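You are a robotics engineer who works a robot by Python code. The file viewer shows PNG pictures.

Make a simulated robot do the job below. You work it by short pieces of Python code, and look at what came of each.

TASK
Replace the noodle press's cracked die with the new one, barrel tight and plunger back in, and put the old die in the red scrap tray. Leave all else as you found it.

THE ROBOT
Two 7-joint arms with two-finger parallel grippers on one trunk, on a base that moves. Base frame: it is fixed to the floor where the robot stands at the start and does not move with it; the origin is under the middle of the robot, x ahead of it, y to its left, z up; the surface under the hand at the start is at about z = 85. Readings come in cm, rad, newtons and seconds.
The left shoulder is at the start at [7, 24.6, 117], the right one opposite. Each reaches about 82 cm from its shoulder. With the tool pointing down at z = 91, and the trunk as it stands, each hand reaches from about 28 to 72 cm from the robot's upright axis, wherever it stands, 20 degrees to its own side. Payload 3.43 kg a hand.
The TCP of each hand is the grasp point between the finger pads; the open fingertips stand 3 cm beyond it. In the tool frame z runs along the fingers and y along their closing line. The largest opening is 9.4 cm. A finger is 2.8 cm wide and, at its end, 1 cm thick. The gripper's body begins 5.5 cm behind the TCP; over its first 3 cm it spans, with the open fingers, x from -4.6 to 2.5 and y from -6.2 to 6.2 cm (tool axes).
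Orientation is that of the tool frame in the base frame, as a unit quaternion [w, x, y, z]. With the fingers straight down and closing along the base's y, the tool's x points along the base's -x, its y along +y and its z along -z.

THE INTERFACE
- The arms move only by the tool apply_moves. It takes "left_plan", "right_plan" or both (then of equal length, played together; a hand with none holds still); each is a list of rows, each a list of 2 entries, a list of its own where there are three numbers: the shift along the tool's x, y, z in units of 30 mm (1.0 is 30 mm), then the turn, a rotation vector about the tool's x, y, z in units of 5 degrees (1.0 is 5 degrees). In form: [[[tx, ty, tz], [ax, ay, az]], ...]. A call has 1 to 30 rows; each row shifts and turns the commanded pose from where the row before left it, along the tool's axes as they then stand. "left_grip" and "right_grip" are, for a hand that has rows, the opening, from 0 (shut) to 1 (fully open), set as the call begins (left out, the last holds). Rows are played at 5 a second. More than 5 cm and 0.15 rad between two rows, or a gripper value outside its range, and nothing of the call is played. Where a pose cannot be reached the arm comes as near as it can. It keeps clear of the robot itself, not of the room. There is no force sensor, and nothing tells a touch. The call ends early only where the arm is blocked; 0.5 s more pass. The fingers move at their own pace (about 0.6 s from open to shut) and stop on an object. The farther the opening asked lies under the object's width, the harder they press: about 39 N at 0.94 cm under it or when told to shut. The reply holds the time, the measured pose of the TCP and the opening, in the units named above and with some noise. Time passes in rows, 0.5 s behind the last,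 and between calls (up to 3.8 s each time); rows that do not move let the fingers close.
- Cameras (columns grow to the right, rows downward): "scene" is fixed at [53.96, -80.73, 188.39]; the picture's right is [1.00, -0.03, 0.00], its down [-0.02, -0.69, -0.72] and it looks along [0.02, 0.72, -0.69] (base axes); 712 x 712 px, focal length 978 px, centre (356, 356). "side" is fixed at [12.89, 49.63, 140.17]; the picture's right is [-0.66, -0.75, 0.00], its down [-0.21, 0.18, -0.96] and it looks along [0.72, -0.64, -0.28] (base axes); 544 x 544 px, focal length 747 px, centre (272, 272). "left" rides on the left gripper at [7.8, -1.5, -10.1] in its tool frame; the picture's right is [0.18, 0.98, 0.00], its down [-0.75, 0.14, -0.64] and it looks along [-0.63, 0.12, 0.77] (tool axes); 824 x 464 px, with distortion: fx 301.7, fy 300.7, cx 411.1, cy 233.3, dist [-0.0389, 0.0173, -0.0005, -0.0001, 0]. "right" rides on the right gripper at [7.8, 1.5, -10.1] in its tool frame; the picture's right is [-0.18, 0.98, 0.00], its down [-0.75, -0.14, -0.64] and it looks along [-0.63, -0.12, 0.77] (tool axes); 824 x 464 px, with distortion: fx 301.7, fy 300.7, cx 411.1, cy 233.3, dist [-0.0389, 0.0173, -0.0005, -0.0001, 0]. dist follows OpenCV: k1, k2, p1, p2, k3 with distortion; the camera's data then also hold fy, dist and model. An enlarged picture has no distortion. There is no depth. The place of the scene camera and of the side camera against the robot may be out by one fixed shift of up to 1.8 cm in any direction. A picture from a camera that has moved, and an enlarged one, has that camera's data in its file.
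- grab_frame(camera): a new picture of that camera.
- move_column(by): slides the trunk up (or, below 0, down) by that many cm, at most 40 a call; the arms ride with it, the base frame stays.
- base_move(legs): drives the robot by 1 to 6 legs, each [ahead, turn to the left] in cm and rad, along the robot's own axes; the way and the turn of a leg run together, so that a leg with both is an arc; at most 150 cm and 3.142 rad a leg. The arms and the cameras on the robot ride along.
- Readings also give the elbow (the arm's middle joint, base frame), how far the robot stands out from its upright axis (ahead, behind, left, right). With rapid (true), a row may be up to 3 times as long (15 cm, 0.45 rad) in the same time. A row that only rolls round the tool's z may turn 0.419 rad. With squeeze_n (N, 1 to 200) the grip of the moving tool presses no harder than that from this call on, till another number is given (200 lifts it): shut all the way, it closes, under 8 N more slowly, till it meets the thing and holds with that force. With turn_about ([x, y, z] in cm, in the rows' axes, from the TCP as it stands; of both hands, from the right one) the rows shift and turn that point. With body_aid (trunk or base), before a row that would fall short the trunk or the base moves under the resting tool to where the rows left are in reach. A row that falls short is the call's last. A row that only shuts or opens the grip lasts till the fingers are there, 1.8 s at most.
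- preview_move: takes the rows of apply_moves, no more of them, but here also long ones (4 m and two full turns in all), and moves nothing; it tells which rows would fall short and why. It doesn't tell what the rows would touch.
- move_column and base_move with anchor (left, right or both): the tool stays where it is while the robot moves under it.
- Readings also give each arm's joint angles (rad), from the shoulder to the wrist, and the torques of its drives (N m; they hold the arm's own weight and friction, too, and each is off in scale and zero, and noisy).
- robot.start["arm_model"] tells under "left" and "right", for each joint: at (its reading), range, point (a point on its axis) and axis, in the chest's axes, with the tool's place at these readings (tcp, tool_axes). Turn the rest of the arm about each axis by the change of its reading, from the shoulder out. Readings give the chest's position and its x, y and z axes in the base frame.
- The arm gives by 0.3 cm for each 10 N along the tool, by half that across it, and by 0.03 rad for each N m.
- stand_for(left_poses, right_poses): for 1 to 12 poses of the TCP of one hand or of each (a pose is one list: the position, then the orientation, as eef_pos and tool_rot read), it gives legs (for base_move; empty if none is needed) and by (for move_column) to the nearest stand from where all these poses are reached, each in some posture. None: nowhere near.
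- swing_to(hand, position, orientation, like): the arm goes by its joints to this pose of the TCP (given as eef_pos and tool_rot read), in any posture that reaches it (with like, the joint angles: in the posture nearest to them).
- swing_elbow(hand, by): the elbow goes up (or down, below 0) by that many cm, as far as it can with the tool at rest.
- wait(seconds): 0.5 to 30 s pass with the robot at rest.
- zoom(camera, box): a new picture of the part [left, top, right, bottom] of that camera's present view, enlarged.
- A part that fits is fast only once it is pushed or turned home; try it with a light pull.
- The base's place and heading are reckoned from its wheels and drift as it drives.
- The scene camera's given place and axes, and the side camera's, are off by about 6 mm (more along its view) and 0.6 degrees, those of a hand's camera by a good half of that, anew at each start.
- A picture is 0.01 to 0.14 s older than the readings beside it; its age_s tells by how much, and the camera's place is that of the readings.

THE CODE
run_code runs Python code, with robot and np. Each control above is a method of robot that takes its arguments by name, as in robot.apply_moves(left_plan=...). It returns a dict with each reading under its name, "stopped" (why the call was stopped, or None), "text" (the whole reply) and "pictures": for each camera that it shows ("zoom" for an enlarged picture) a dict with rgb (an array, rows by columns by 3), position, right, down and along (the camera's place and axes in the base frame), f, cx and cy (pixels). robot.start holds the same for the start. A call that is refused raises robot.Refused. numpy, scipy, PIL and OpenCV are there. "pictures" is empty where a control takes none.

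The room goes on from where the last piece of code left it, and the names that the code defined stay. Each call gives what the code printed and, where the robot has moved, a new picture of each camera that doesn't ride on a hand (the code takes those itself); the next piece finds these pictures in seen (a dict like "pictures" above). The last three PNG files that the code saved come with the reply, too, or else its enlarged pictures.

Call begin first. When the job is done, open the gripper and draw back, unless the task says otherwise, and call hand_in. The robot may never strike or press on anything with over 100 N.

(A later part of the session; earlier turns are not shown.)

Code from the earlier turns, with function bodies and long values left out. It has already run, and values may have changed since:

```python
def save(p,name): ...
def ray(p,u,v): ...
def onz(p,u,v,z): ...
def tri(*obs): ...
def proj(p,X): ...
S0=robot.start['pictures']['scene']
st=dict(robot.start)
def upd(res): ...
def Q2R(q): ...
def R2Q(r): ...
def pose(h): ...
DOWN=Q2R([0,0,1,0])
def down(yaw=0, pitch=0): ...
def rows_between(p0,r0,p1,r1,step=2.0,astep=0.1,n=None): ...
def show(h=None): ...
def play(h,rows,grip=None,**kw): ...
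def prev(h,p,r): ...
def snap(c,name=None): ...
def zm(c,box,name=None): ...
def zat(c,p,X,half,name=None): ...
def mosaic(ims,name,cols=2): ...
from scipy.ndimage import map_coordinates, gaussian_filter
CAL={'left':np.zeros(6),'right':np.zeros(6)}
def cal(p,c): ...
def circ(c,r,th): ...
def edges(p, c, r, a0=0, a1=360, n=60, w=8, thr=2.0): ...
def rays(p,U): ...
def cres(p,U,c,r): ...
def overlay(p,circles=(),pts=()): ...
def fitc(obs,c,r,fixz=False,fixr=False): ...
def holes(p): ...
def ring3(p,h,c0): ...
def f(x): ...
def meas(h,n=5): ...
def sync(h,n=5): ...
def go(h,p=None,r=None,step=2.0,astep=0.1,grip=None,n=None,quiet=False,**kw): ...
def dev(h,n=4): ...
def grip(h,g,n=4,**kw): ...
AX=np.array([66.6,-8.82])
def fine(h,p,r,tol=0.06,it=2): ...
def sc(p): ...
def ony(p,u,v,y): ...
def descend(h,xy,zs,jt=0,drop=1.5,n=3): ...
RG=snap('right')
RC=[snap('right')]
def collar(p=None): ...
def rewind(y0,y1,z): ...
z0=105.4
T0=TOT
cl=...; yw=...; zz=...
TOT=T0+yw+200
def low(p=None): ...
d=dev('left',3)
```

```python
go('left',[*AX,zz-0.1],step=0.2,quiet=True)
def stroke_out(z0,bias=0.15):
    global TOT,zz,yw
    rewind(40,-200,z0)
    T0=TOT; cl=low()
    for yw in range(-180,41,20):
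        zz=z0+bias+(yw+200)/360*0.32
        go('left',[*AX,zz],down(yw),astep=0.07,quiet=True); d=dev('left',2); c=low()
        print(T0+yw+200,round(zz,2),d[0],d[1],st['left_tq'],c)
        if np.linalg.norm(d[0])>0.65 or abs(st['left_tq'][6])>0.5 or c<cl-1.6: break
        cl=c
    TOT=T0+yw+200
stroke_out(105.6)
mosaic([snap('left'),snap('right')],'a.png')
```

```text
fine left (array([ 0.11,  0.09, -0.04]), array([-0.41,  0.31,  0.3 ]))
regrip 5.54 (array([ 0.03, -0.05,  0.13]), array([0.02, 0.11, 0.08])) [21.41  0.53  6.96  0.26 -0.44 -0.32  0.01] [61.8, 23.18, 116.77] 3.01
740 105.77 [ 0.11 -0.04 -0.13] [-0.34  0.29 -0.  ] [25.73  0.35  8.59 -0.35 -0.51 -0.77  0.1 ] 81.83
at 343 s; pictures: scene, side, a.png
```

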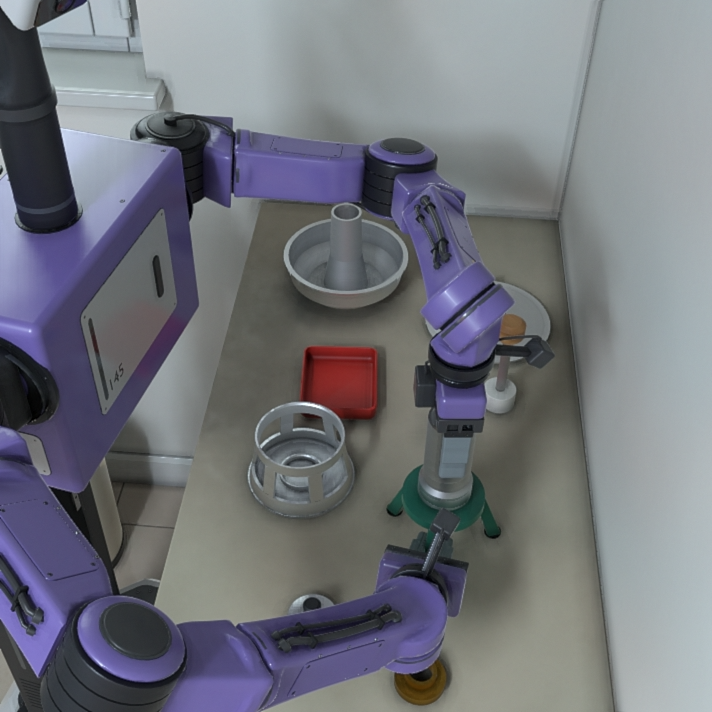

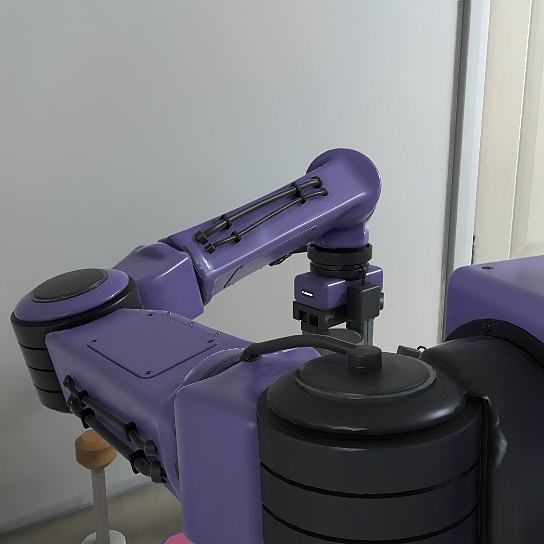

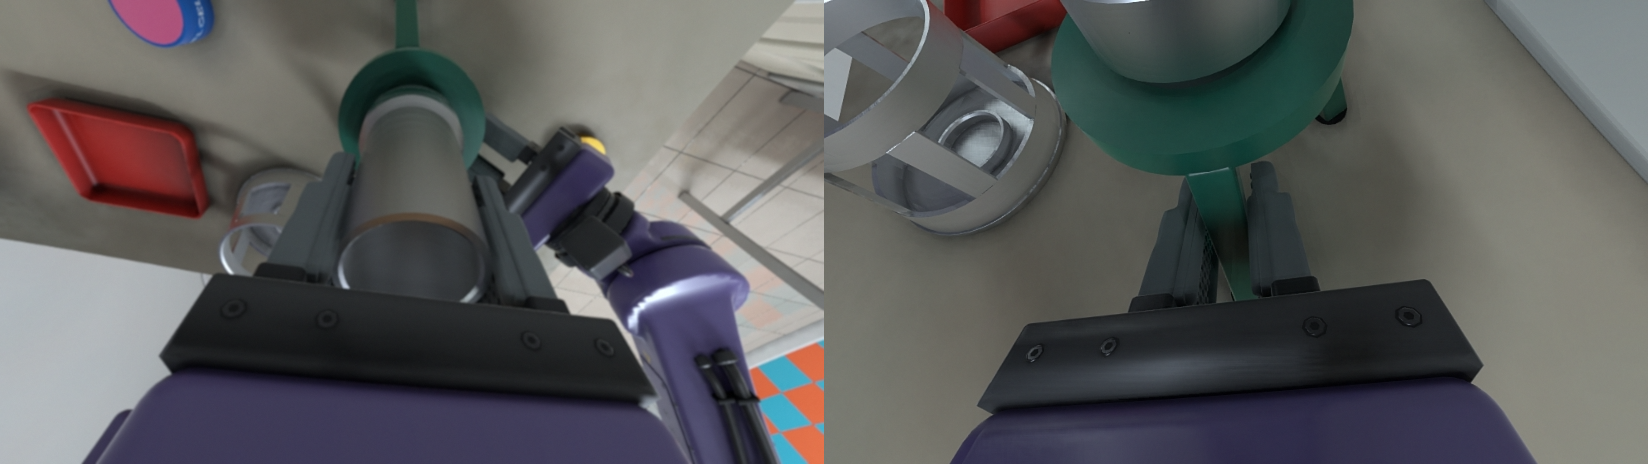

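```python
for dz in (0.15,0.3,0.5):
    go('left',[*AX,zz+dz],step=0.2,quiet=True); d=dev('left',2); print(dz,d,st['left_tq'],low())
    if st['left_tq'][0]>29: break
zm('right',[230,0,530,170],'a.png')
```

```text
0.15 (array([ 0.11,  0.17, -0.22]), array([-0.23,  0.23, -0.  ])) [25.94 -0.25  8.71 -0.23 -0.41 -0.43  0.07] 79.03
0.3 (array([ 0.03, -0.02, -0.12]), array([-0.17, -0.11, -0.  ])) [25.25 -0.78  8.96  0.3  -0.06  0.06  0.06] 75.03
0.5 (array([ 0.12,  0.02, -0.22]), array([-0.23, -0.  , -0.  ])) [25.73 -0.2   8.59 -0.11 -0.13 -0.06  0.07] 68.88
at 348 s; pictures: scene, side, a.png
```

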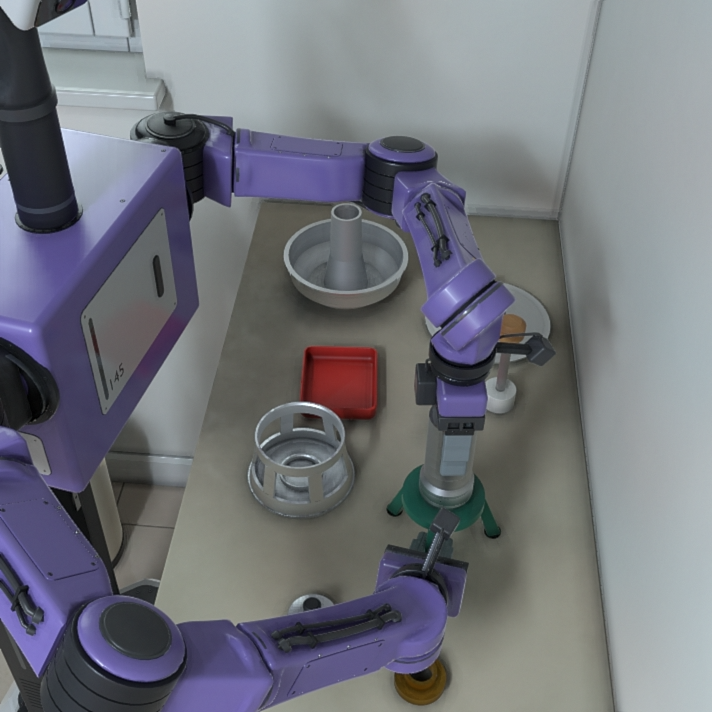

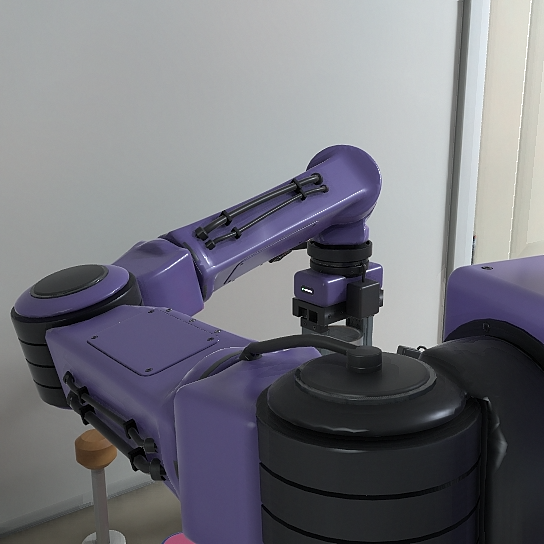

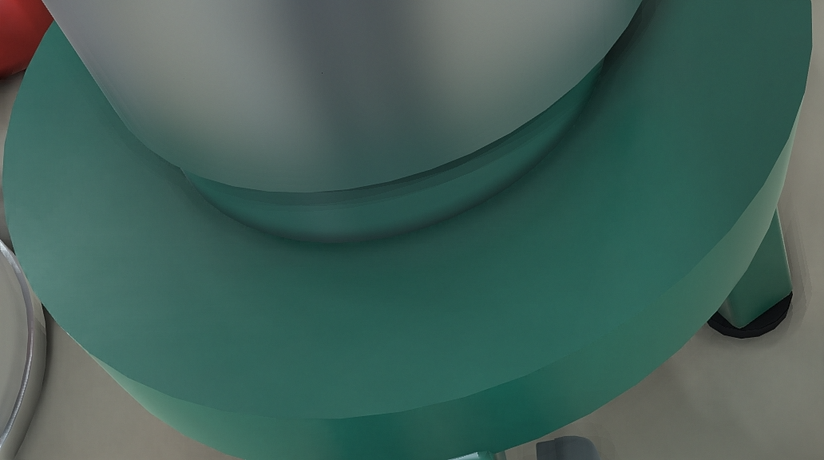

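```python
go('left',[*AX,108],step=0.3,quiet=True); print(dev('left',2),st['left_tq'])
a=snap('right')
go('left',[*AX,113],step=0.8,quiet=True); print(dev('left',2),st['left_tq'],st['left_width'])
BH=snap('left'); BHz=zm('left',[290,50,530,310]); BHpose=pose('left')
mosaic([a,snap('right'),BH,BHz],'a.png'); q=sc(zm('scene',[385,400,515,530],'b.png'))
```

```text
(array([ 0.08, -0.02, -0.1 ]), array([ 0.  , -0.11, -0.11])) [27.04  1.08  9.43 -0.72 -0.23 -0.67  0.07]
(array([ 0.16, -0.06, -0.03]), array([ 0.  , -0.11, -0.11])) [25.37  0.1   8.39 -0.83 -0.03  0.07  0.11] 5.52
at 353 s; pictures: scene, side, a.png, b.png
```

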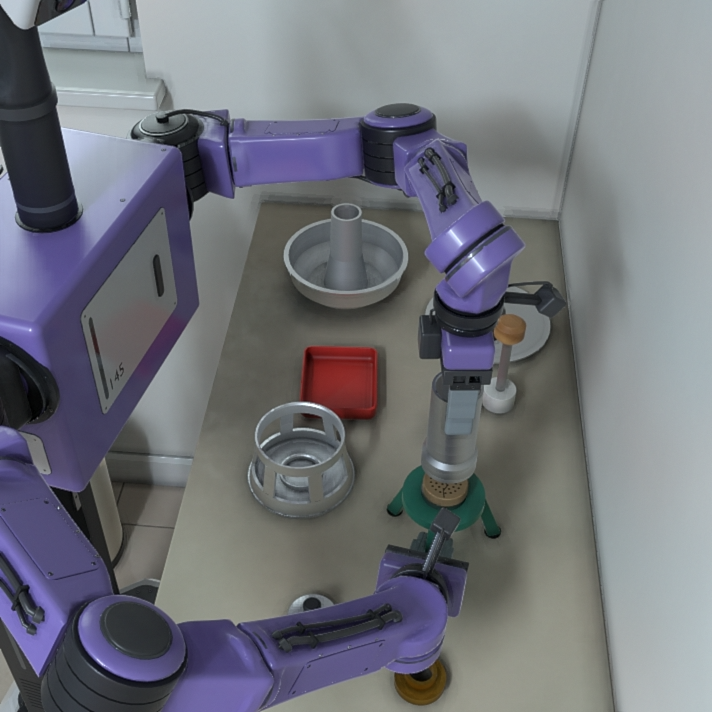

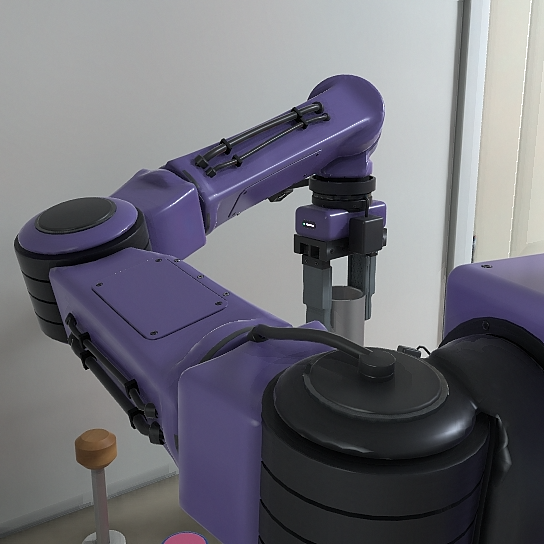

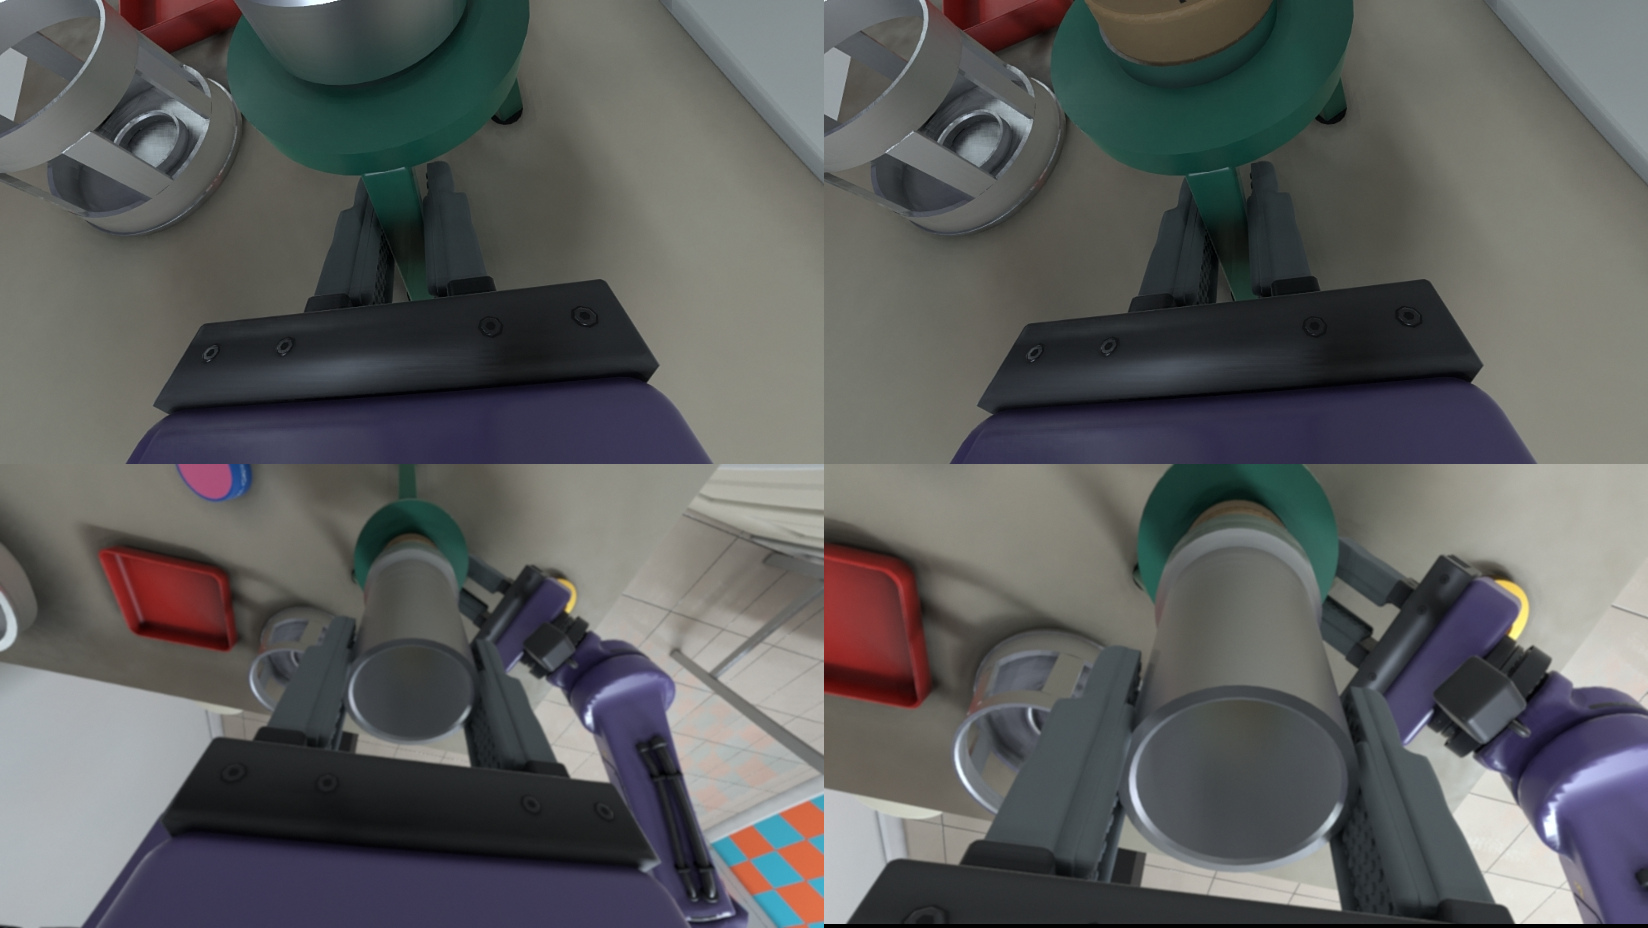

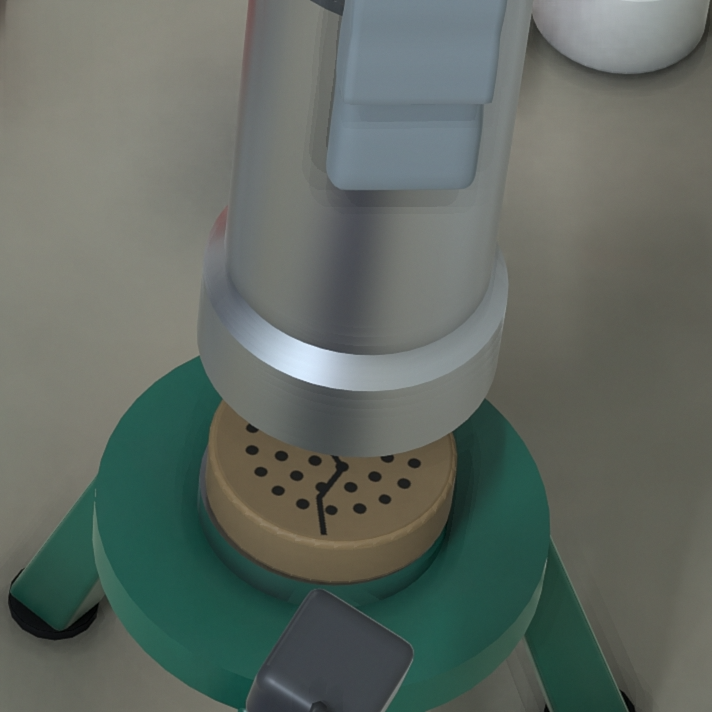

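```python
def rim_in_tool(p,h='left',z0=0.8):
    # fit the barrel's rim (outer r 2.77) in tool coordinates
    q=cal(p,CAL[h]);P,Rr=pose(h)
    return q
TCAM=None
def toolcam(p,h='left'):
    q=cal(p,CAL[h]); P,Rr=pose(h); F=DOWN*Rr.inv()   # tool frame laid as 'down', TCP at origin
    q=dict(q); q['position']=F.apply(q['position']-P)
    for k in('right','down','along'): q[k]=F.apply(q[k])
    return q
a=zm('left',[290,50,530,310]); upd(robot.wait(seconds=4)); b=zm('left',[290,50,530,310])
for im in (BHz,a,b):
    q=toolcam(im);c=np.array([0,0,0.8]);r=2.78
    for w in (14,5):
        E=np.vstack([edges(q,c,r,-60,60,w=w),edges(q,c,r,130,230,w=w)]); c,r,e=fitc([(q,E)],c,r,fixr=True)
    print(c,r,e)
print(q['position'],st['left_width'],st['left_joint torques'])
mosaic([overlay(q,[(c,r)],[E]),BHz],'a.png')
```

```text
[ 0.1  -0.13  0.73] 2.78 0.003759042345987673
[ 0.1  -0.13  0.73] 2.78 0.003852668710932594
[ 0.1  -0.14  0.72] 2.78 0.003836129477009287
[-7.63 -1.58  9.96] 5.52 [25.09, 0.09, 8.76, -0.73, 0.0, 0.05, 0.05]
at 357 s; pictures: scene, side, a.png
```

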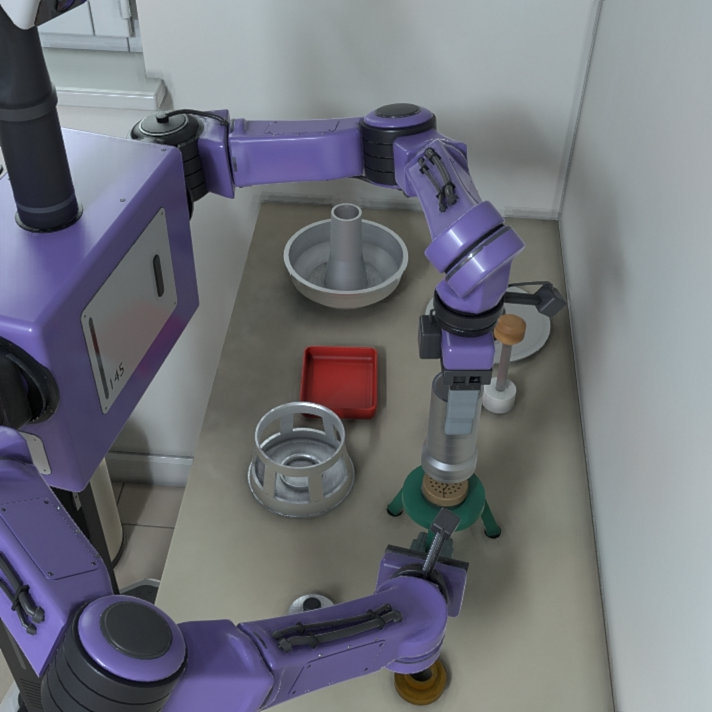

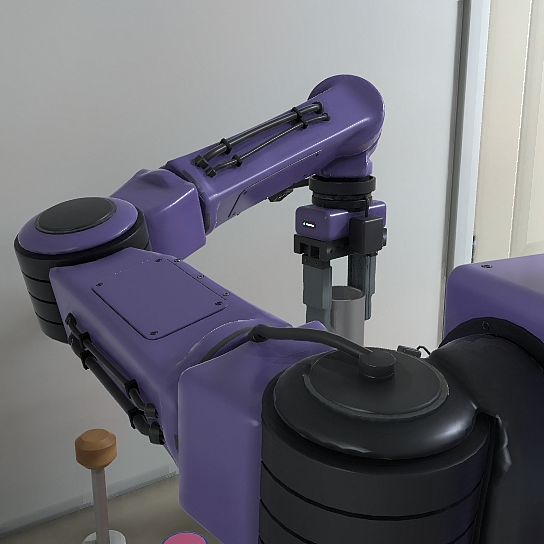

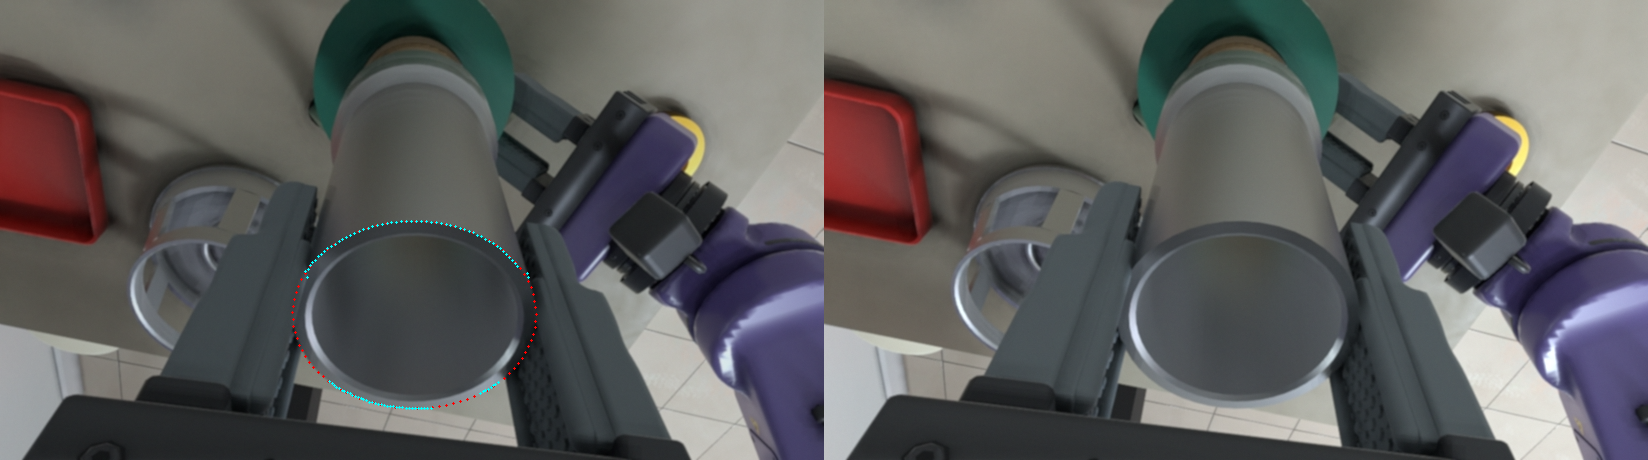

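```python
def rimfit(z0,p=None):
    p=p or zm('left',[290,50,530,310]); q=toolcam(p);c=np.array([0.1,-0.1,z0]);r=2.78
    for w in (14,5):
        E=np.vstack([edges(q,c,r,-60,60,w=w),edges(q,c,r,130,230,w=w)]); c,r,e=fitc([(q,E)],c,r,fixr=True)
    return c
BS=np.array([76.5,2.5])
go('left',[*AX,114.5],down(-100),astep=0.1)
go('left',[*AX,114.5],down(-10),astep=0.1); print(rimfit(0.7))
go('left',[*BS,112],step=1.2)
go('left',[*BS,98.3],step=1.0); print(rimfit(0.7),st['left_elbow'])
zb=descend('left',BS,np.arange(97.9,96.2,-0.2))
snap('left','a.png'); q=sc(zm('scene',[430,340,590,500],'b.png'))
```

```text
[-0.07 -0.1   0.47]
[ 0.21 -0.11  0.18] [60.45, 29.75, 129.23]
97.9 [ 0.09 -0.03 -0.09] [ 0.09 -0.24  0.02] [26.72 -0.62  7.56 -3.4   0.01  0.09  0.09]
97.7 [ 0.14  0.09 -0.12] [ 0.09 -0.24  0.02] [26.7  -0.5   7.5  -3.3  -0.03  0.1   0.1 ]
97.5 [ 0.19 -0.03 -0.11] [ 0.09 -0.24  0.02] [26.38 -0.6   7.43 -3.16 -0.    0.12  0.06]
97.3 [ 0.17 -0.06 -0.05] [ 0.09 -0.24  0.02] [26.44 -0.75  7.3  -3.31  0.01  0.1   0.1 ]
97.1 [ 0.16 -0.15 -0.07] [ 0.09 -0.24  0.02] [26.45 -0.49  7.5  -3.3  -0.01  0.1   0.09]
96.9 [ 0.1  -0.05 -0.06] [-0.02 -0.23  0.02] [25.34 -0.72  6.74 -3.04 -0.02 -0.05  0.06]
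96.7 [ 0.09 -0.06  0.14] [ 0.09 -0.24  0.02] [21.06 -1.13  5.21 -1.92  0.17  0.21  0.07]
contact
at 386 s; pictures: scene, side, a.png, b.png
```

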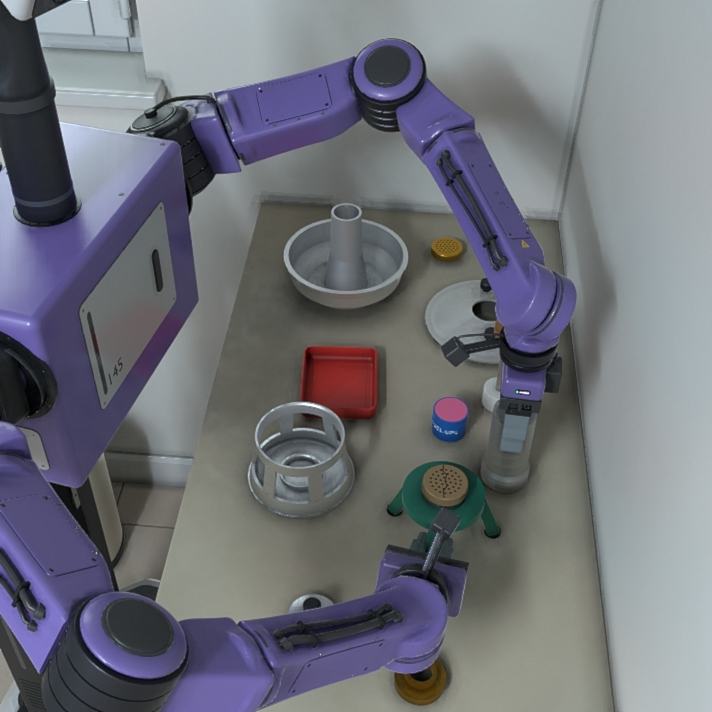

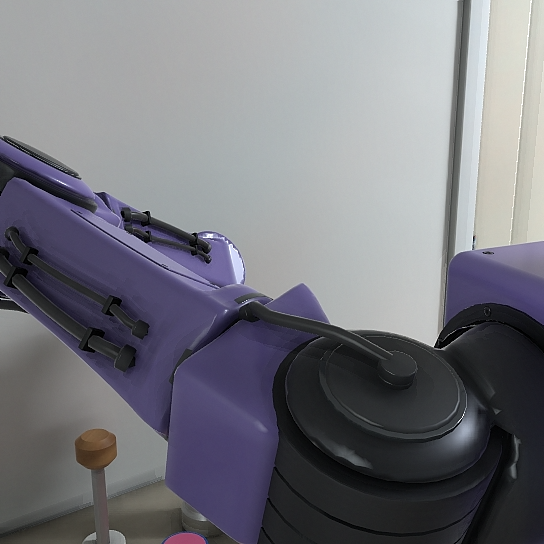

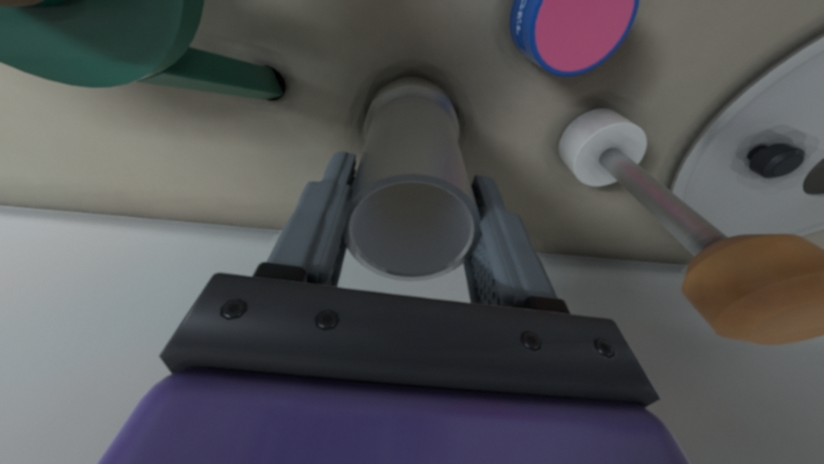

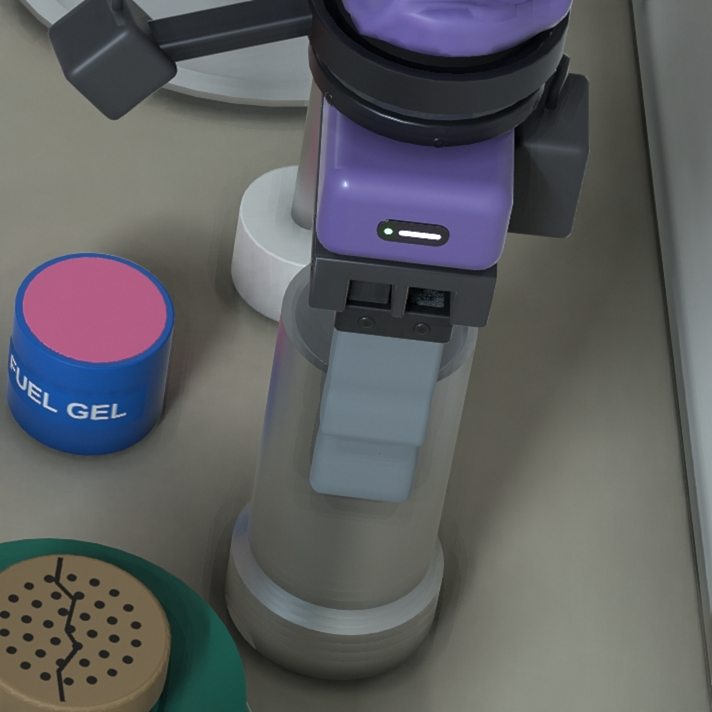

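```python
go('left',[*BS,96.78],step=0.3,quiet=True)
grip('left',0.68,3); grip('left',0.8,3)
go('left',[*BS,110],step=1.2)
BSV=cal(zm('left',[290,20,530,200]),CAL['left'])
OD=[]
for pp,rr in [([*AX,110],down(-16)),([*AX,108],down(-106)),([AX[0]+1,AX[1]+6,105],down(-100,25))]:
    go('left',pp,rr,step=1.5,grip=0.8); upd(robot.wait(seconds=0.5))
    p=snap('left'); OD.append(cal(zat('left',p,[*AX,97.5],62),CAL['left']))
OS=sc(zm('scene',[400,445,490,535],'b.png')); OR=snap('right'); ORz=zm('right',[230,0,530,170])
mosaic(OD+[ORz],'a.png')
```

```text
at 400 s; pictures: scene, side, b.png, a.png
```

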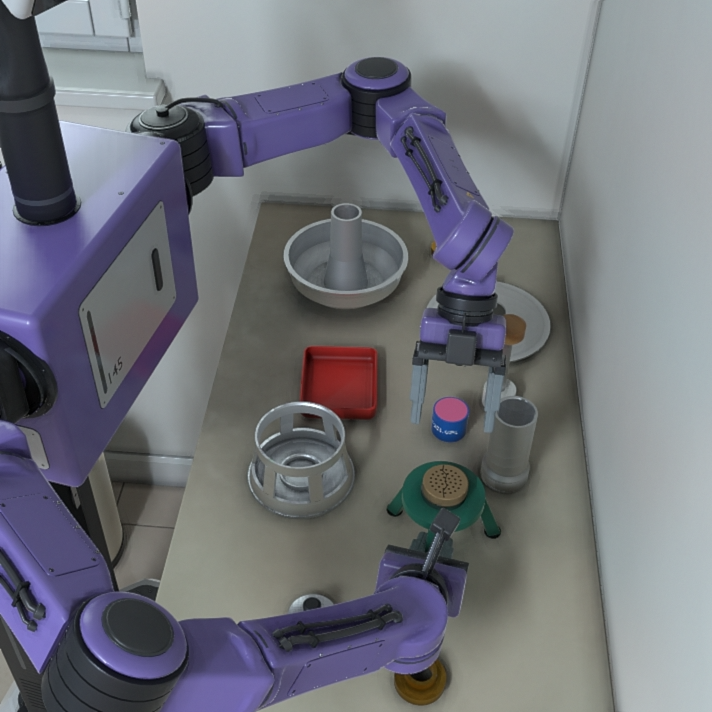

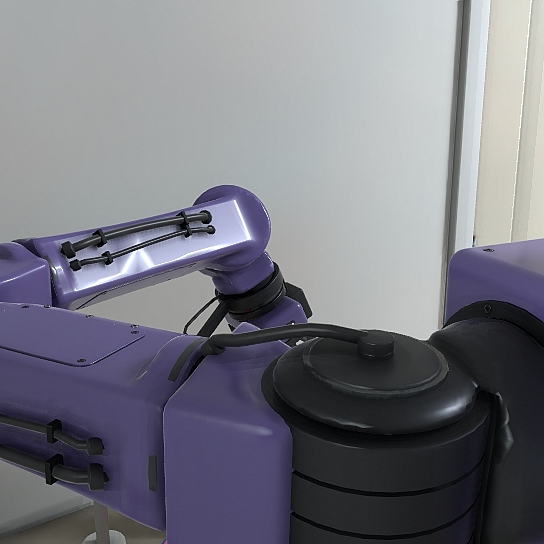

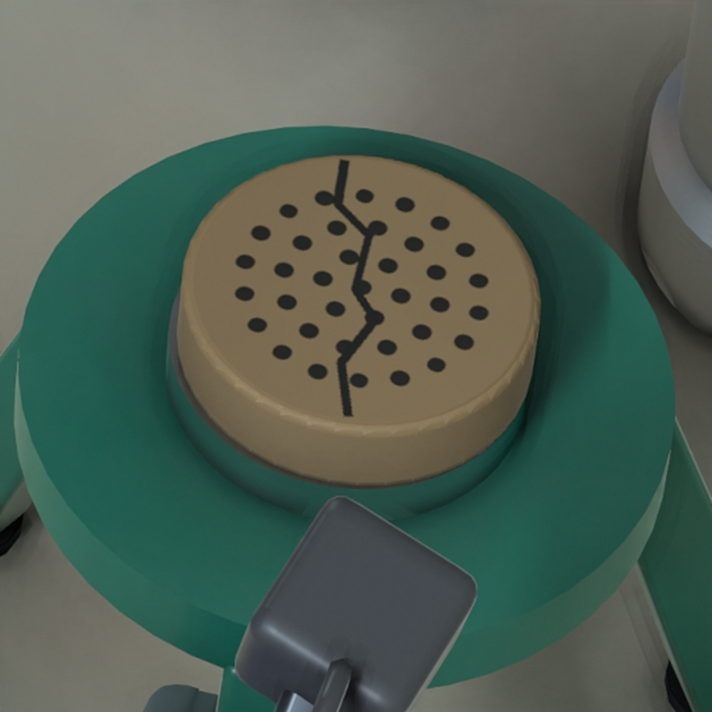

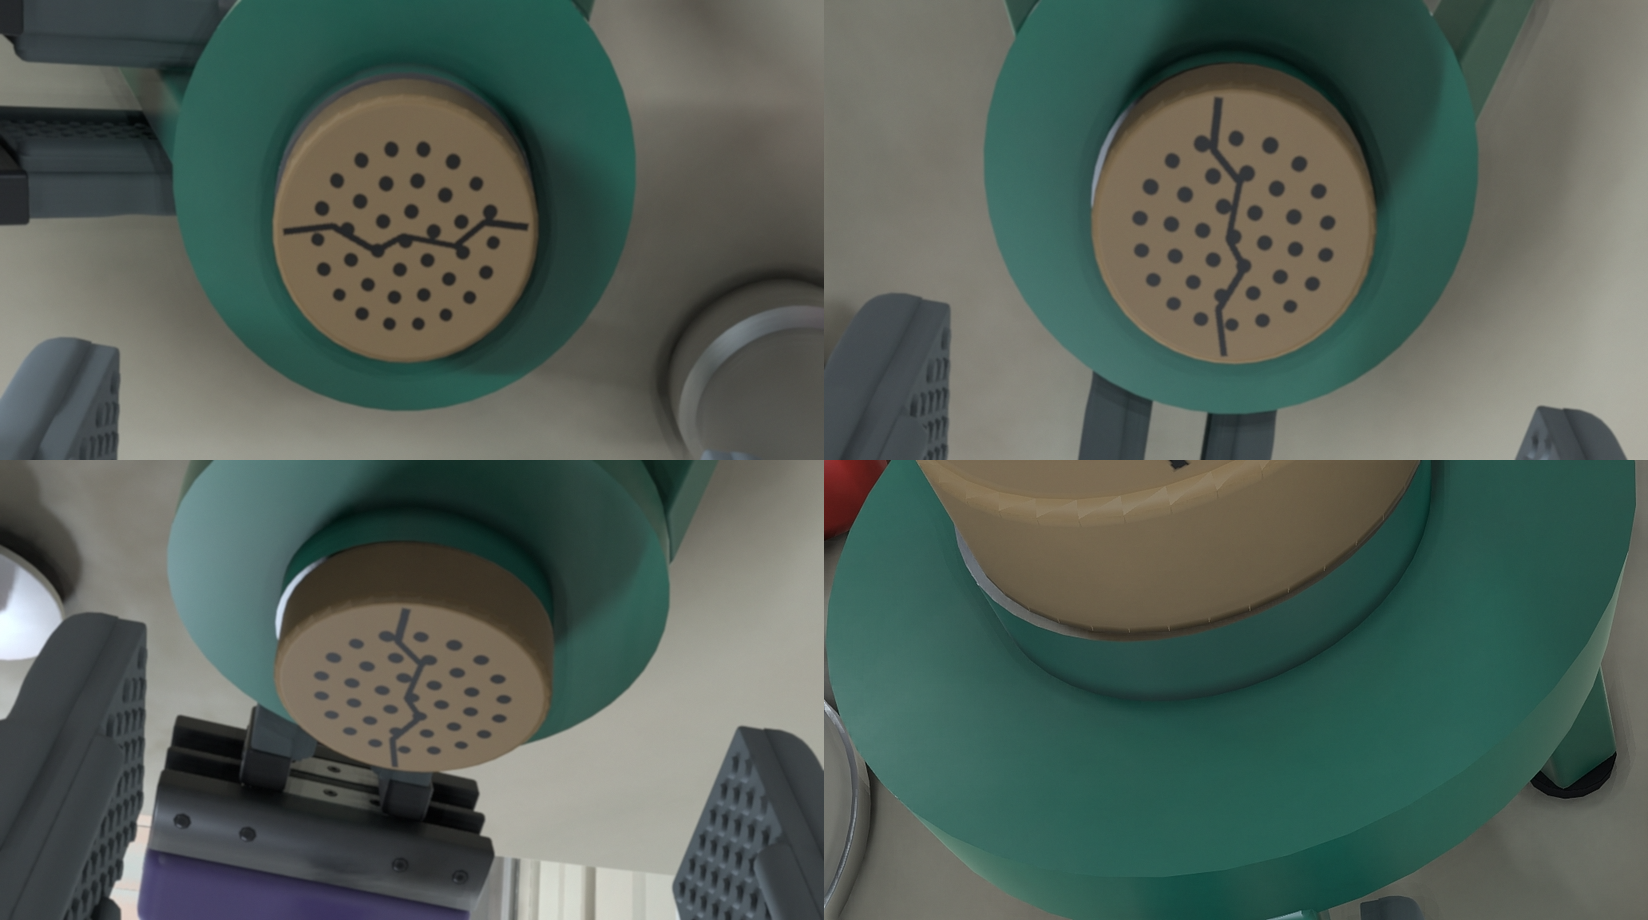

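```python
X,e=tri((OD[0],405,241),(OD[1],409.5,236),(OD[2],411.5,238));print('old die',X,e); OX=X
c1=np.array([*AX,95.6])
E1=[edges(OD[0],c1,4.95,110,260,w=10),edges(OD[1],c1,4.95,70,290,w=10),np.vstack([edges(OD[2],c1,4.95,70,115,w=10),edges(OD[2],c1,4.95,-120,-70,w=10)])]
print('plate',fitc(list(zip(OD,E1)),c1,4.95))
print('die bottom',[np.round(onz(OD[2],415,541-460,z),2) for z in (96.4,96.6,96.8)],'boss foot',onz(OD[2],415,511-460,95.6))
go('left',[*OX[:2],106],down(-106),step=1.5,grip=0.78)
fine('left',[*OX[:2],102],down(-106))
go('left',[*OX[:2],OX[2]+1.9],step=0.6); print(dev('left'),st['left_tq'],st['left_elbow'])
mosaic([snap('left'),snap('right')],'a.png'); zm('scene',[390,420,510,540],'b.png')
```

```text
old die [66.59 -8.89 97.61] [0.16, 0.12, 0.06]
plate (array([66.47, -8.76, 95.57]), np.float64(4.956463649696492), 0.012672071473833757)
die bottom [array([66.56, -6.  , 96.4 ]), array([66.58, -5.79, 96.6 ]), array([66.6 , -5.59, 96.8 ])] boss foot [66.5  -6.08 95.6 ]
fine left (array([-0.06, -0.02,  0.14]), array([-0.16,  0.02,  0.31]))
(array([ 0.02, -0.09,  0.02]), array([-0.16,  0.02,  0.31])) [22.23 -0.07  7.16 -1.31 -0.03  0.09  0.07] [61.75, 24.0, 124.08]
at 414 s; pictures: scene, side, a.png, b.png
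```

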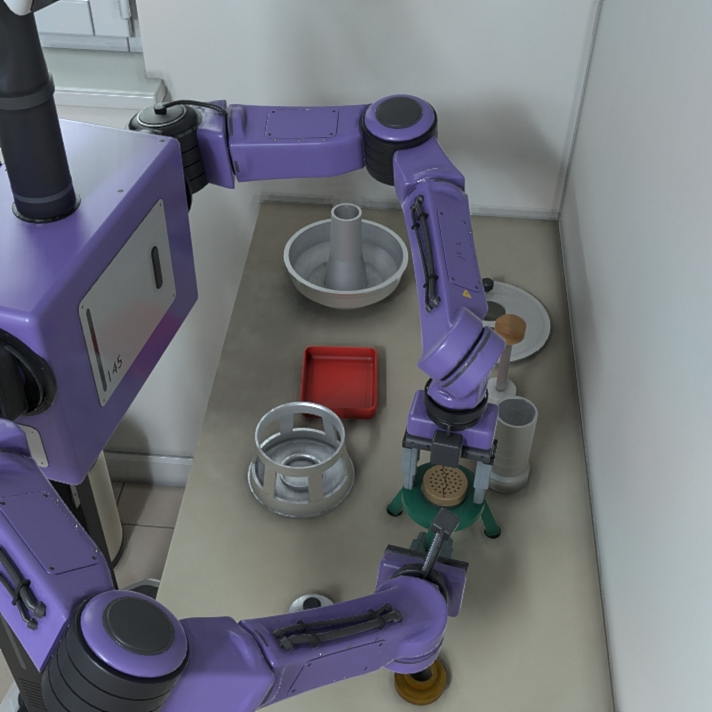

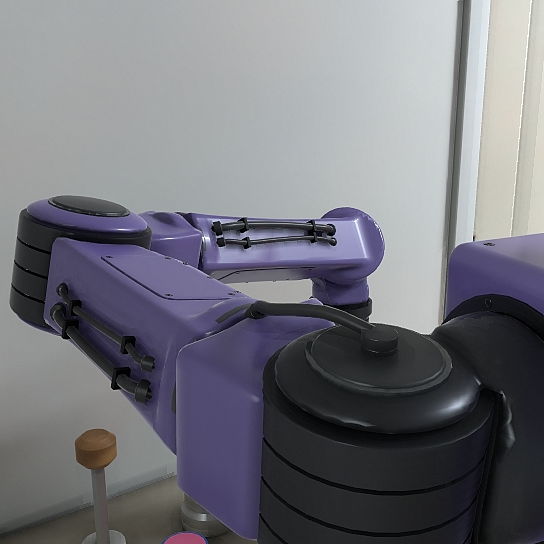

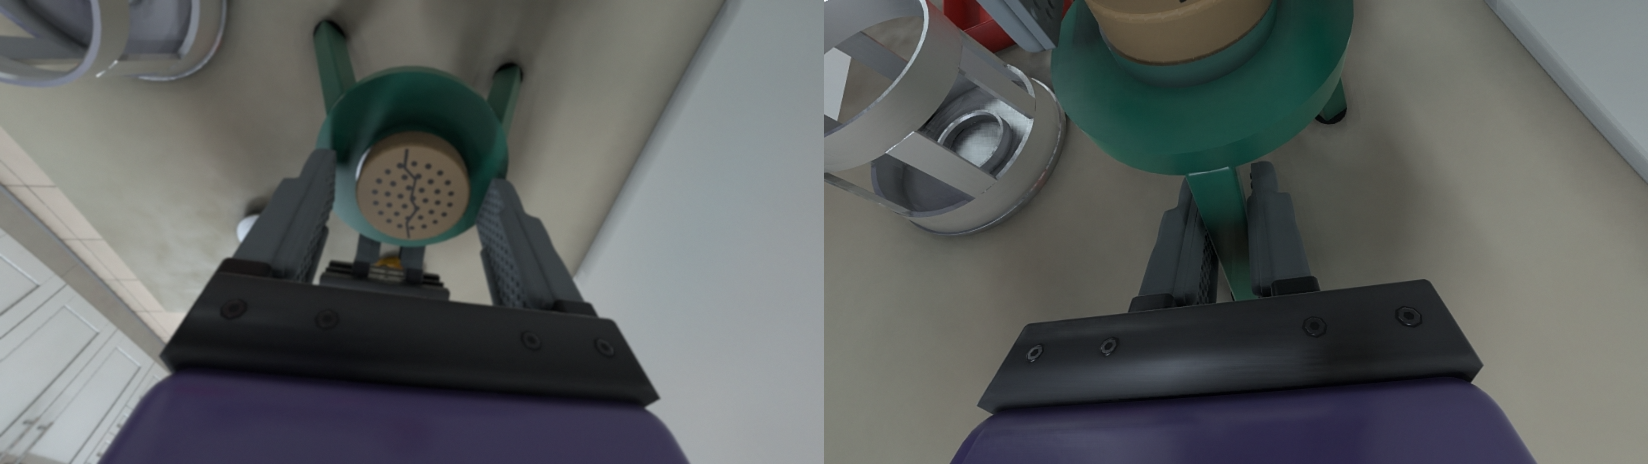

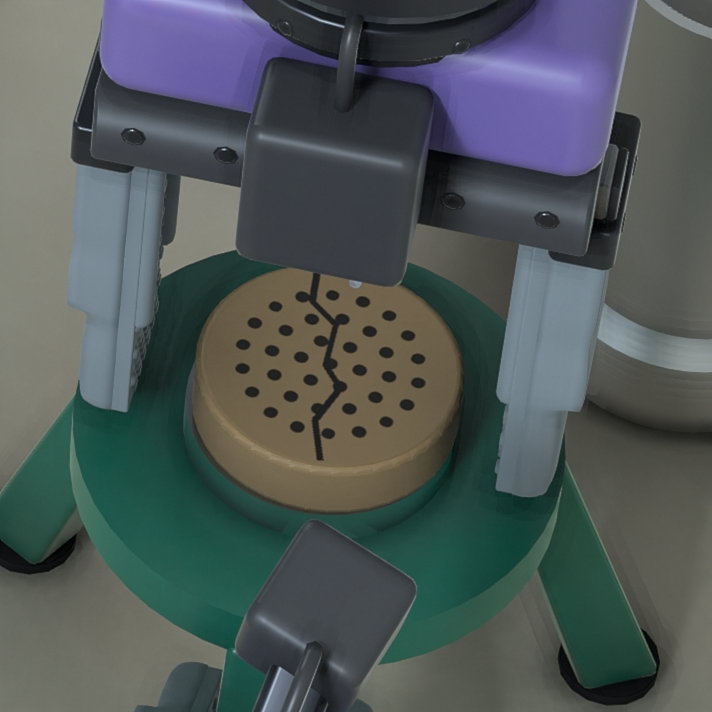

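```python
go('left',[*OX[:2],99.65],step=0.3)
print(grip('left',0,8,squeeze_n=20)); print(dev('left',2),st['left_tq'])
OG=zm('left',[300,110,520,270])
go('left',[*OX[:2],100.6],step=0.3); print(dev('left',2),st['left_tq'],st['left_width'])
a=snap('right')
go('left',[*OX[:2],108],step=1.0); print(dev('left',2),st['left_tq'],st['left_width'])
OG2=zm('left',[300,110,520,270])
mosaic([OG,OG2,a,snap('right')],'a.png'); ES=sc(zm('scene',[400,445,490,535],'b.png')); ERz=zm('right',[230,0,530,170])
print('tray',[onz(sc(S0),u,v,87.6)[:2] for u,v in [(305,347),(377,348),(377,412),(300,411)]])
```

```text
5.31
(array([ 0.11, -0.04, -0.07]), array([-0.14,  0.18,  0.31])) [23.48  0.15  7.67 -1.12 -0.02  0.17  0.07]
(array([ 0.06, -0.02, -0.06]), array([-0.14,  0.18,  0.31])) [23.34  0.01  8.04 -1.34 -0.03  0.1   0.09] 5.31
(array([-0.14,  0.14,  0.28]), array([-0.14,  0.18,  0.31])) [23.06  0.56  7.71 -2.5  -0.04  0.08  0.08] 5.31
tray [array([49.14, 25.54]), array([59.9 , 25.05]), array([59.36, 12.04]), array([48.59, 12.51])]
at 424 s; pictures: scene, side, a.png, b.png
```

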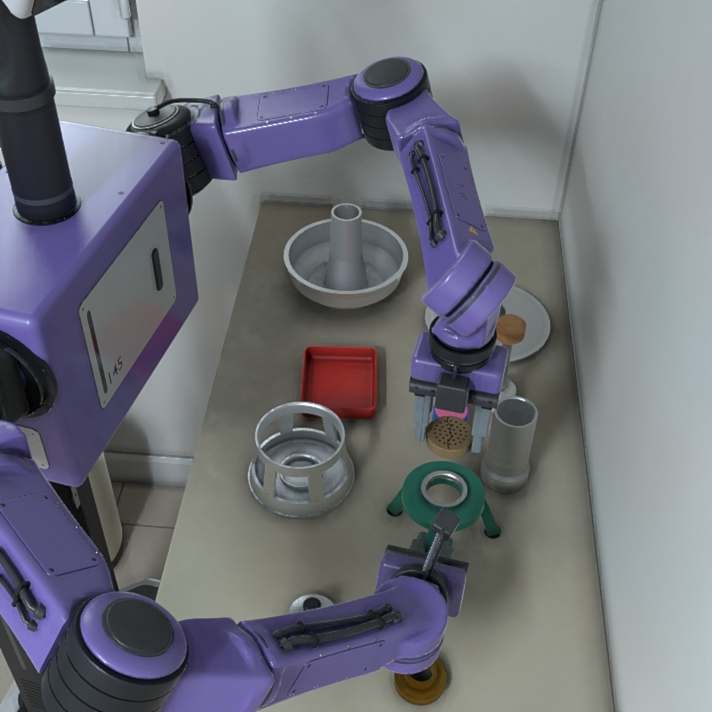

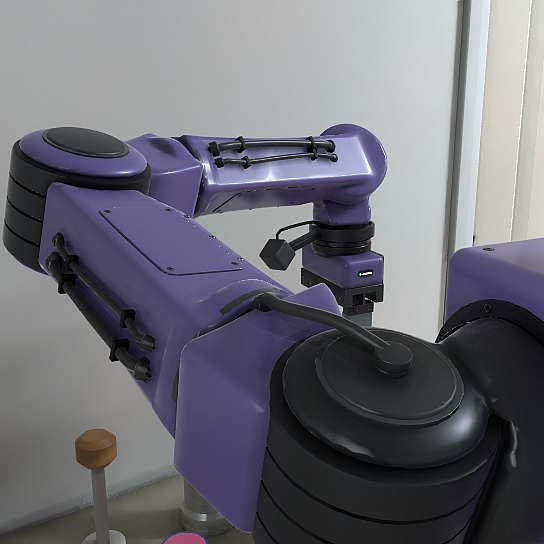

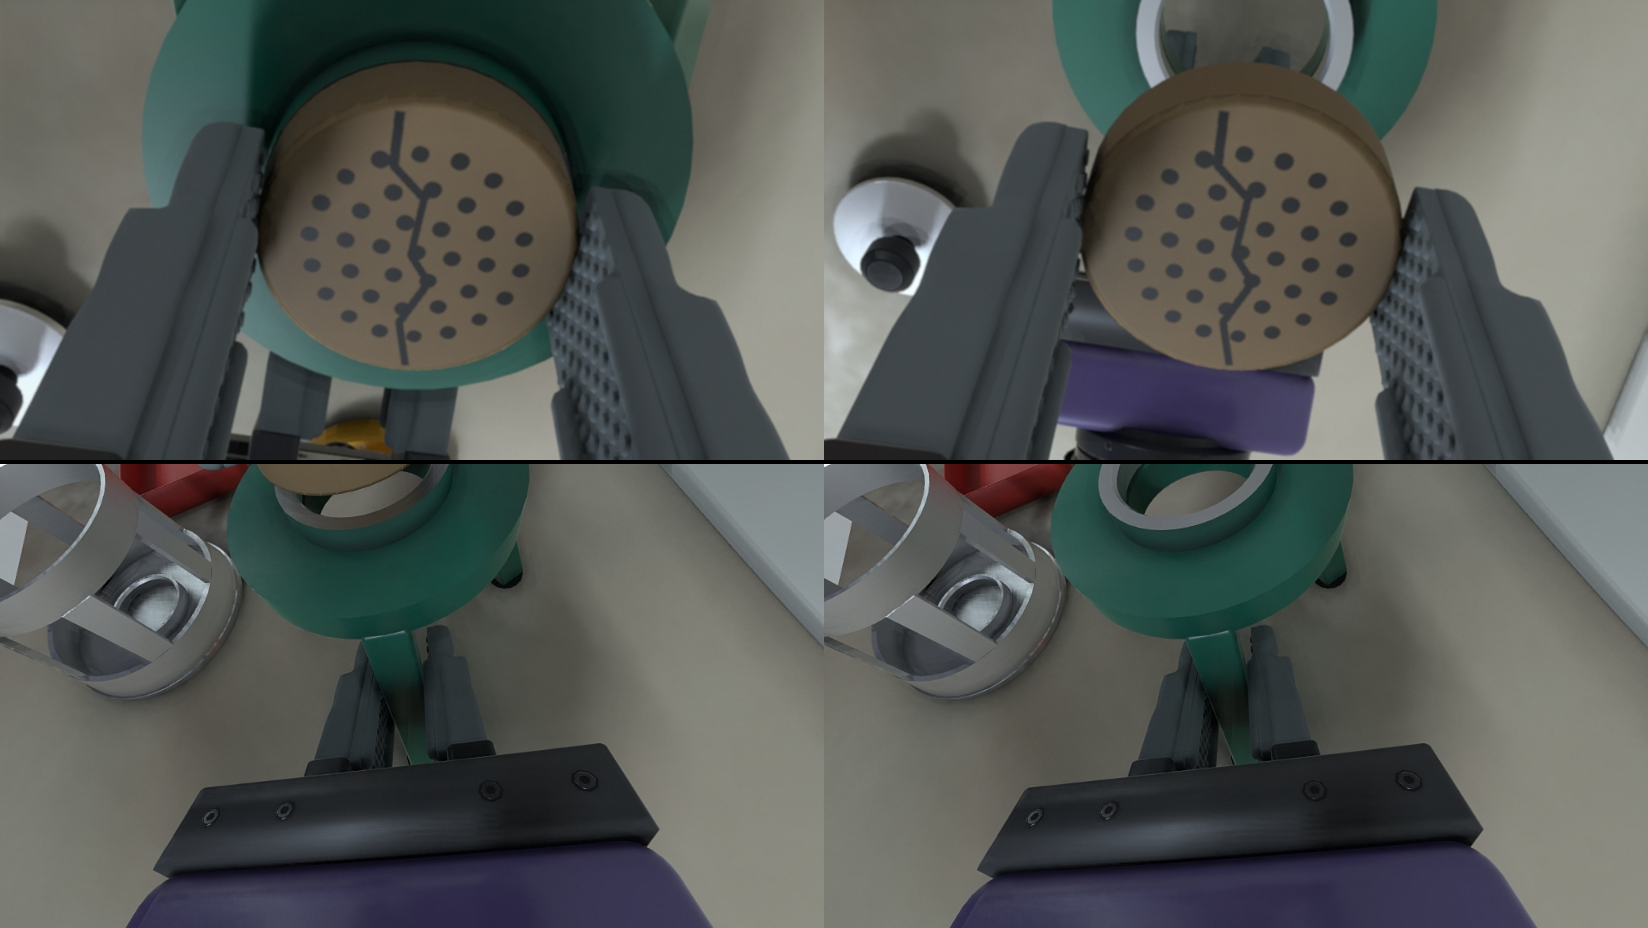

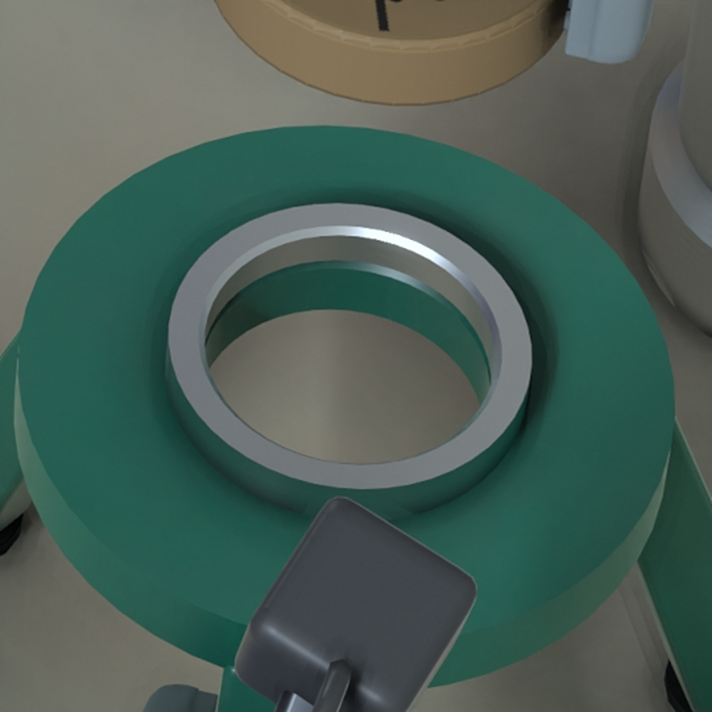

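```python
TR=np.array([54.2,18.7])
go('left',[61,8,108],down(-50),step=1.5)
print(prev('left',[*TR,89],down(-3)))
go('left',[*TR,104],down(-3),step=1.5); print(st['left_elbow'],st['left_joint angles'])
go('left',[*TR,94],step=1.5); print(st['left_elbow'],st['left_joint angles'])
p=cal(snap('left'),CAL['left']); save({'rgb':overlay(p,[([*TR,85.6],2.7)])},'a.png')
```

```text
every row is in reach
OFF by [ 1.84 -2.94  1.18] 0.227
[49.77, 48.65, 127.34] [2.278, 1.276, 0.958, 2.51, -0.846, -1.765, 1.737]
OFF by [ 1.8  -3.14  1.21] 0.227
[51.92, 47.11, 124.91] [2.056, 1.213, 0.82, 2.482, -1.258, -1.504, 1.688]
at 431 s; pictures: scene, side, a.png
```

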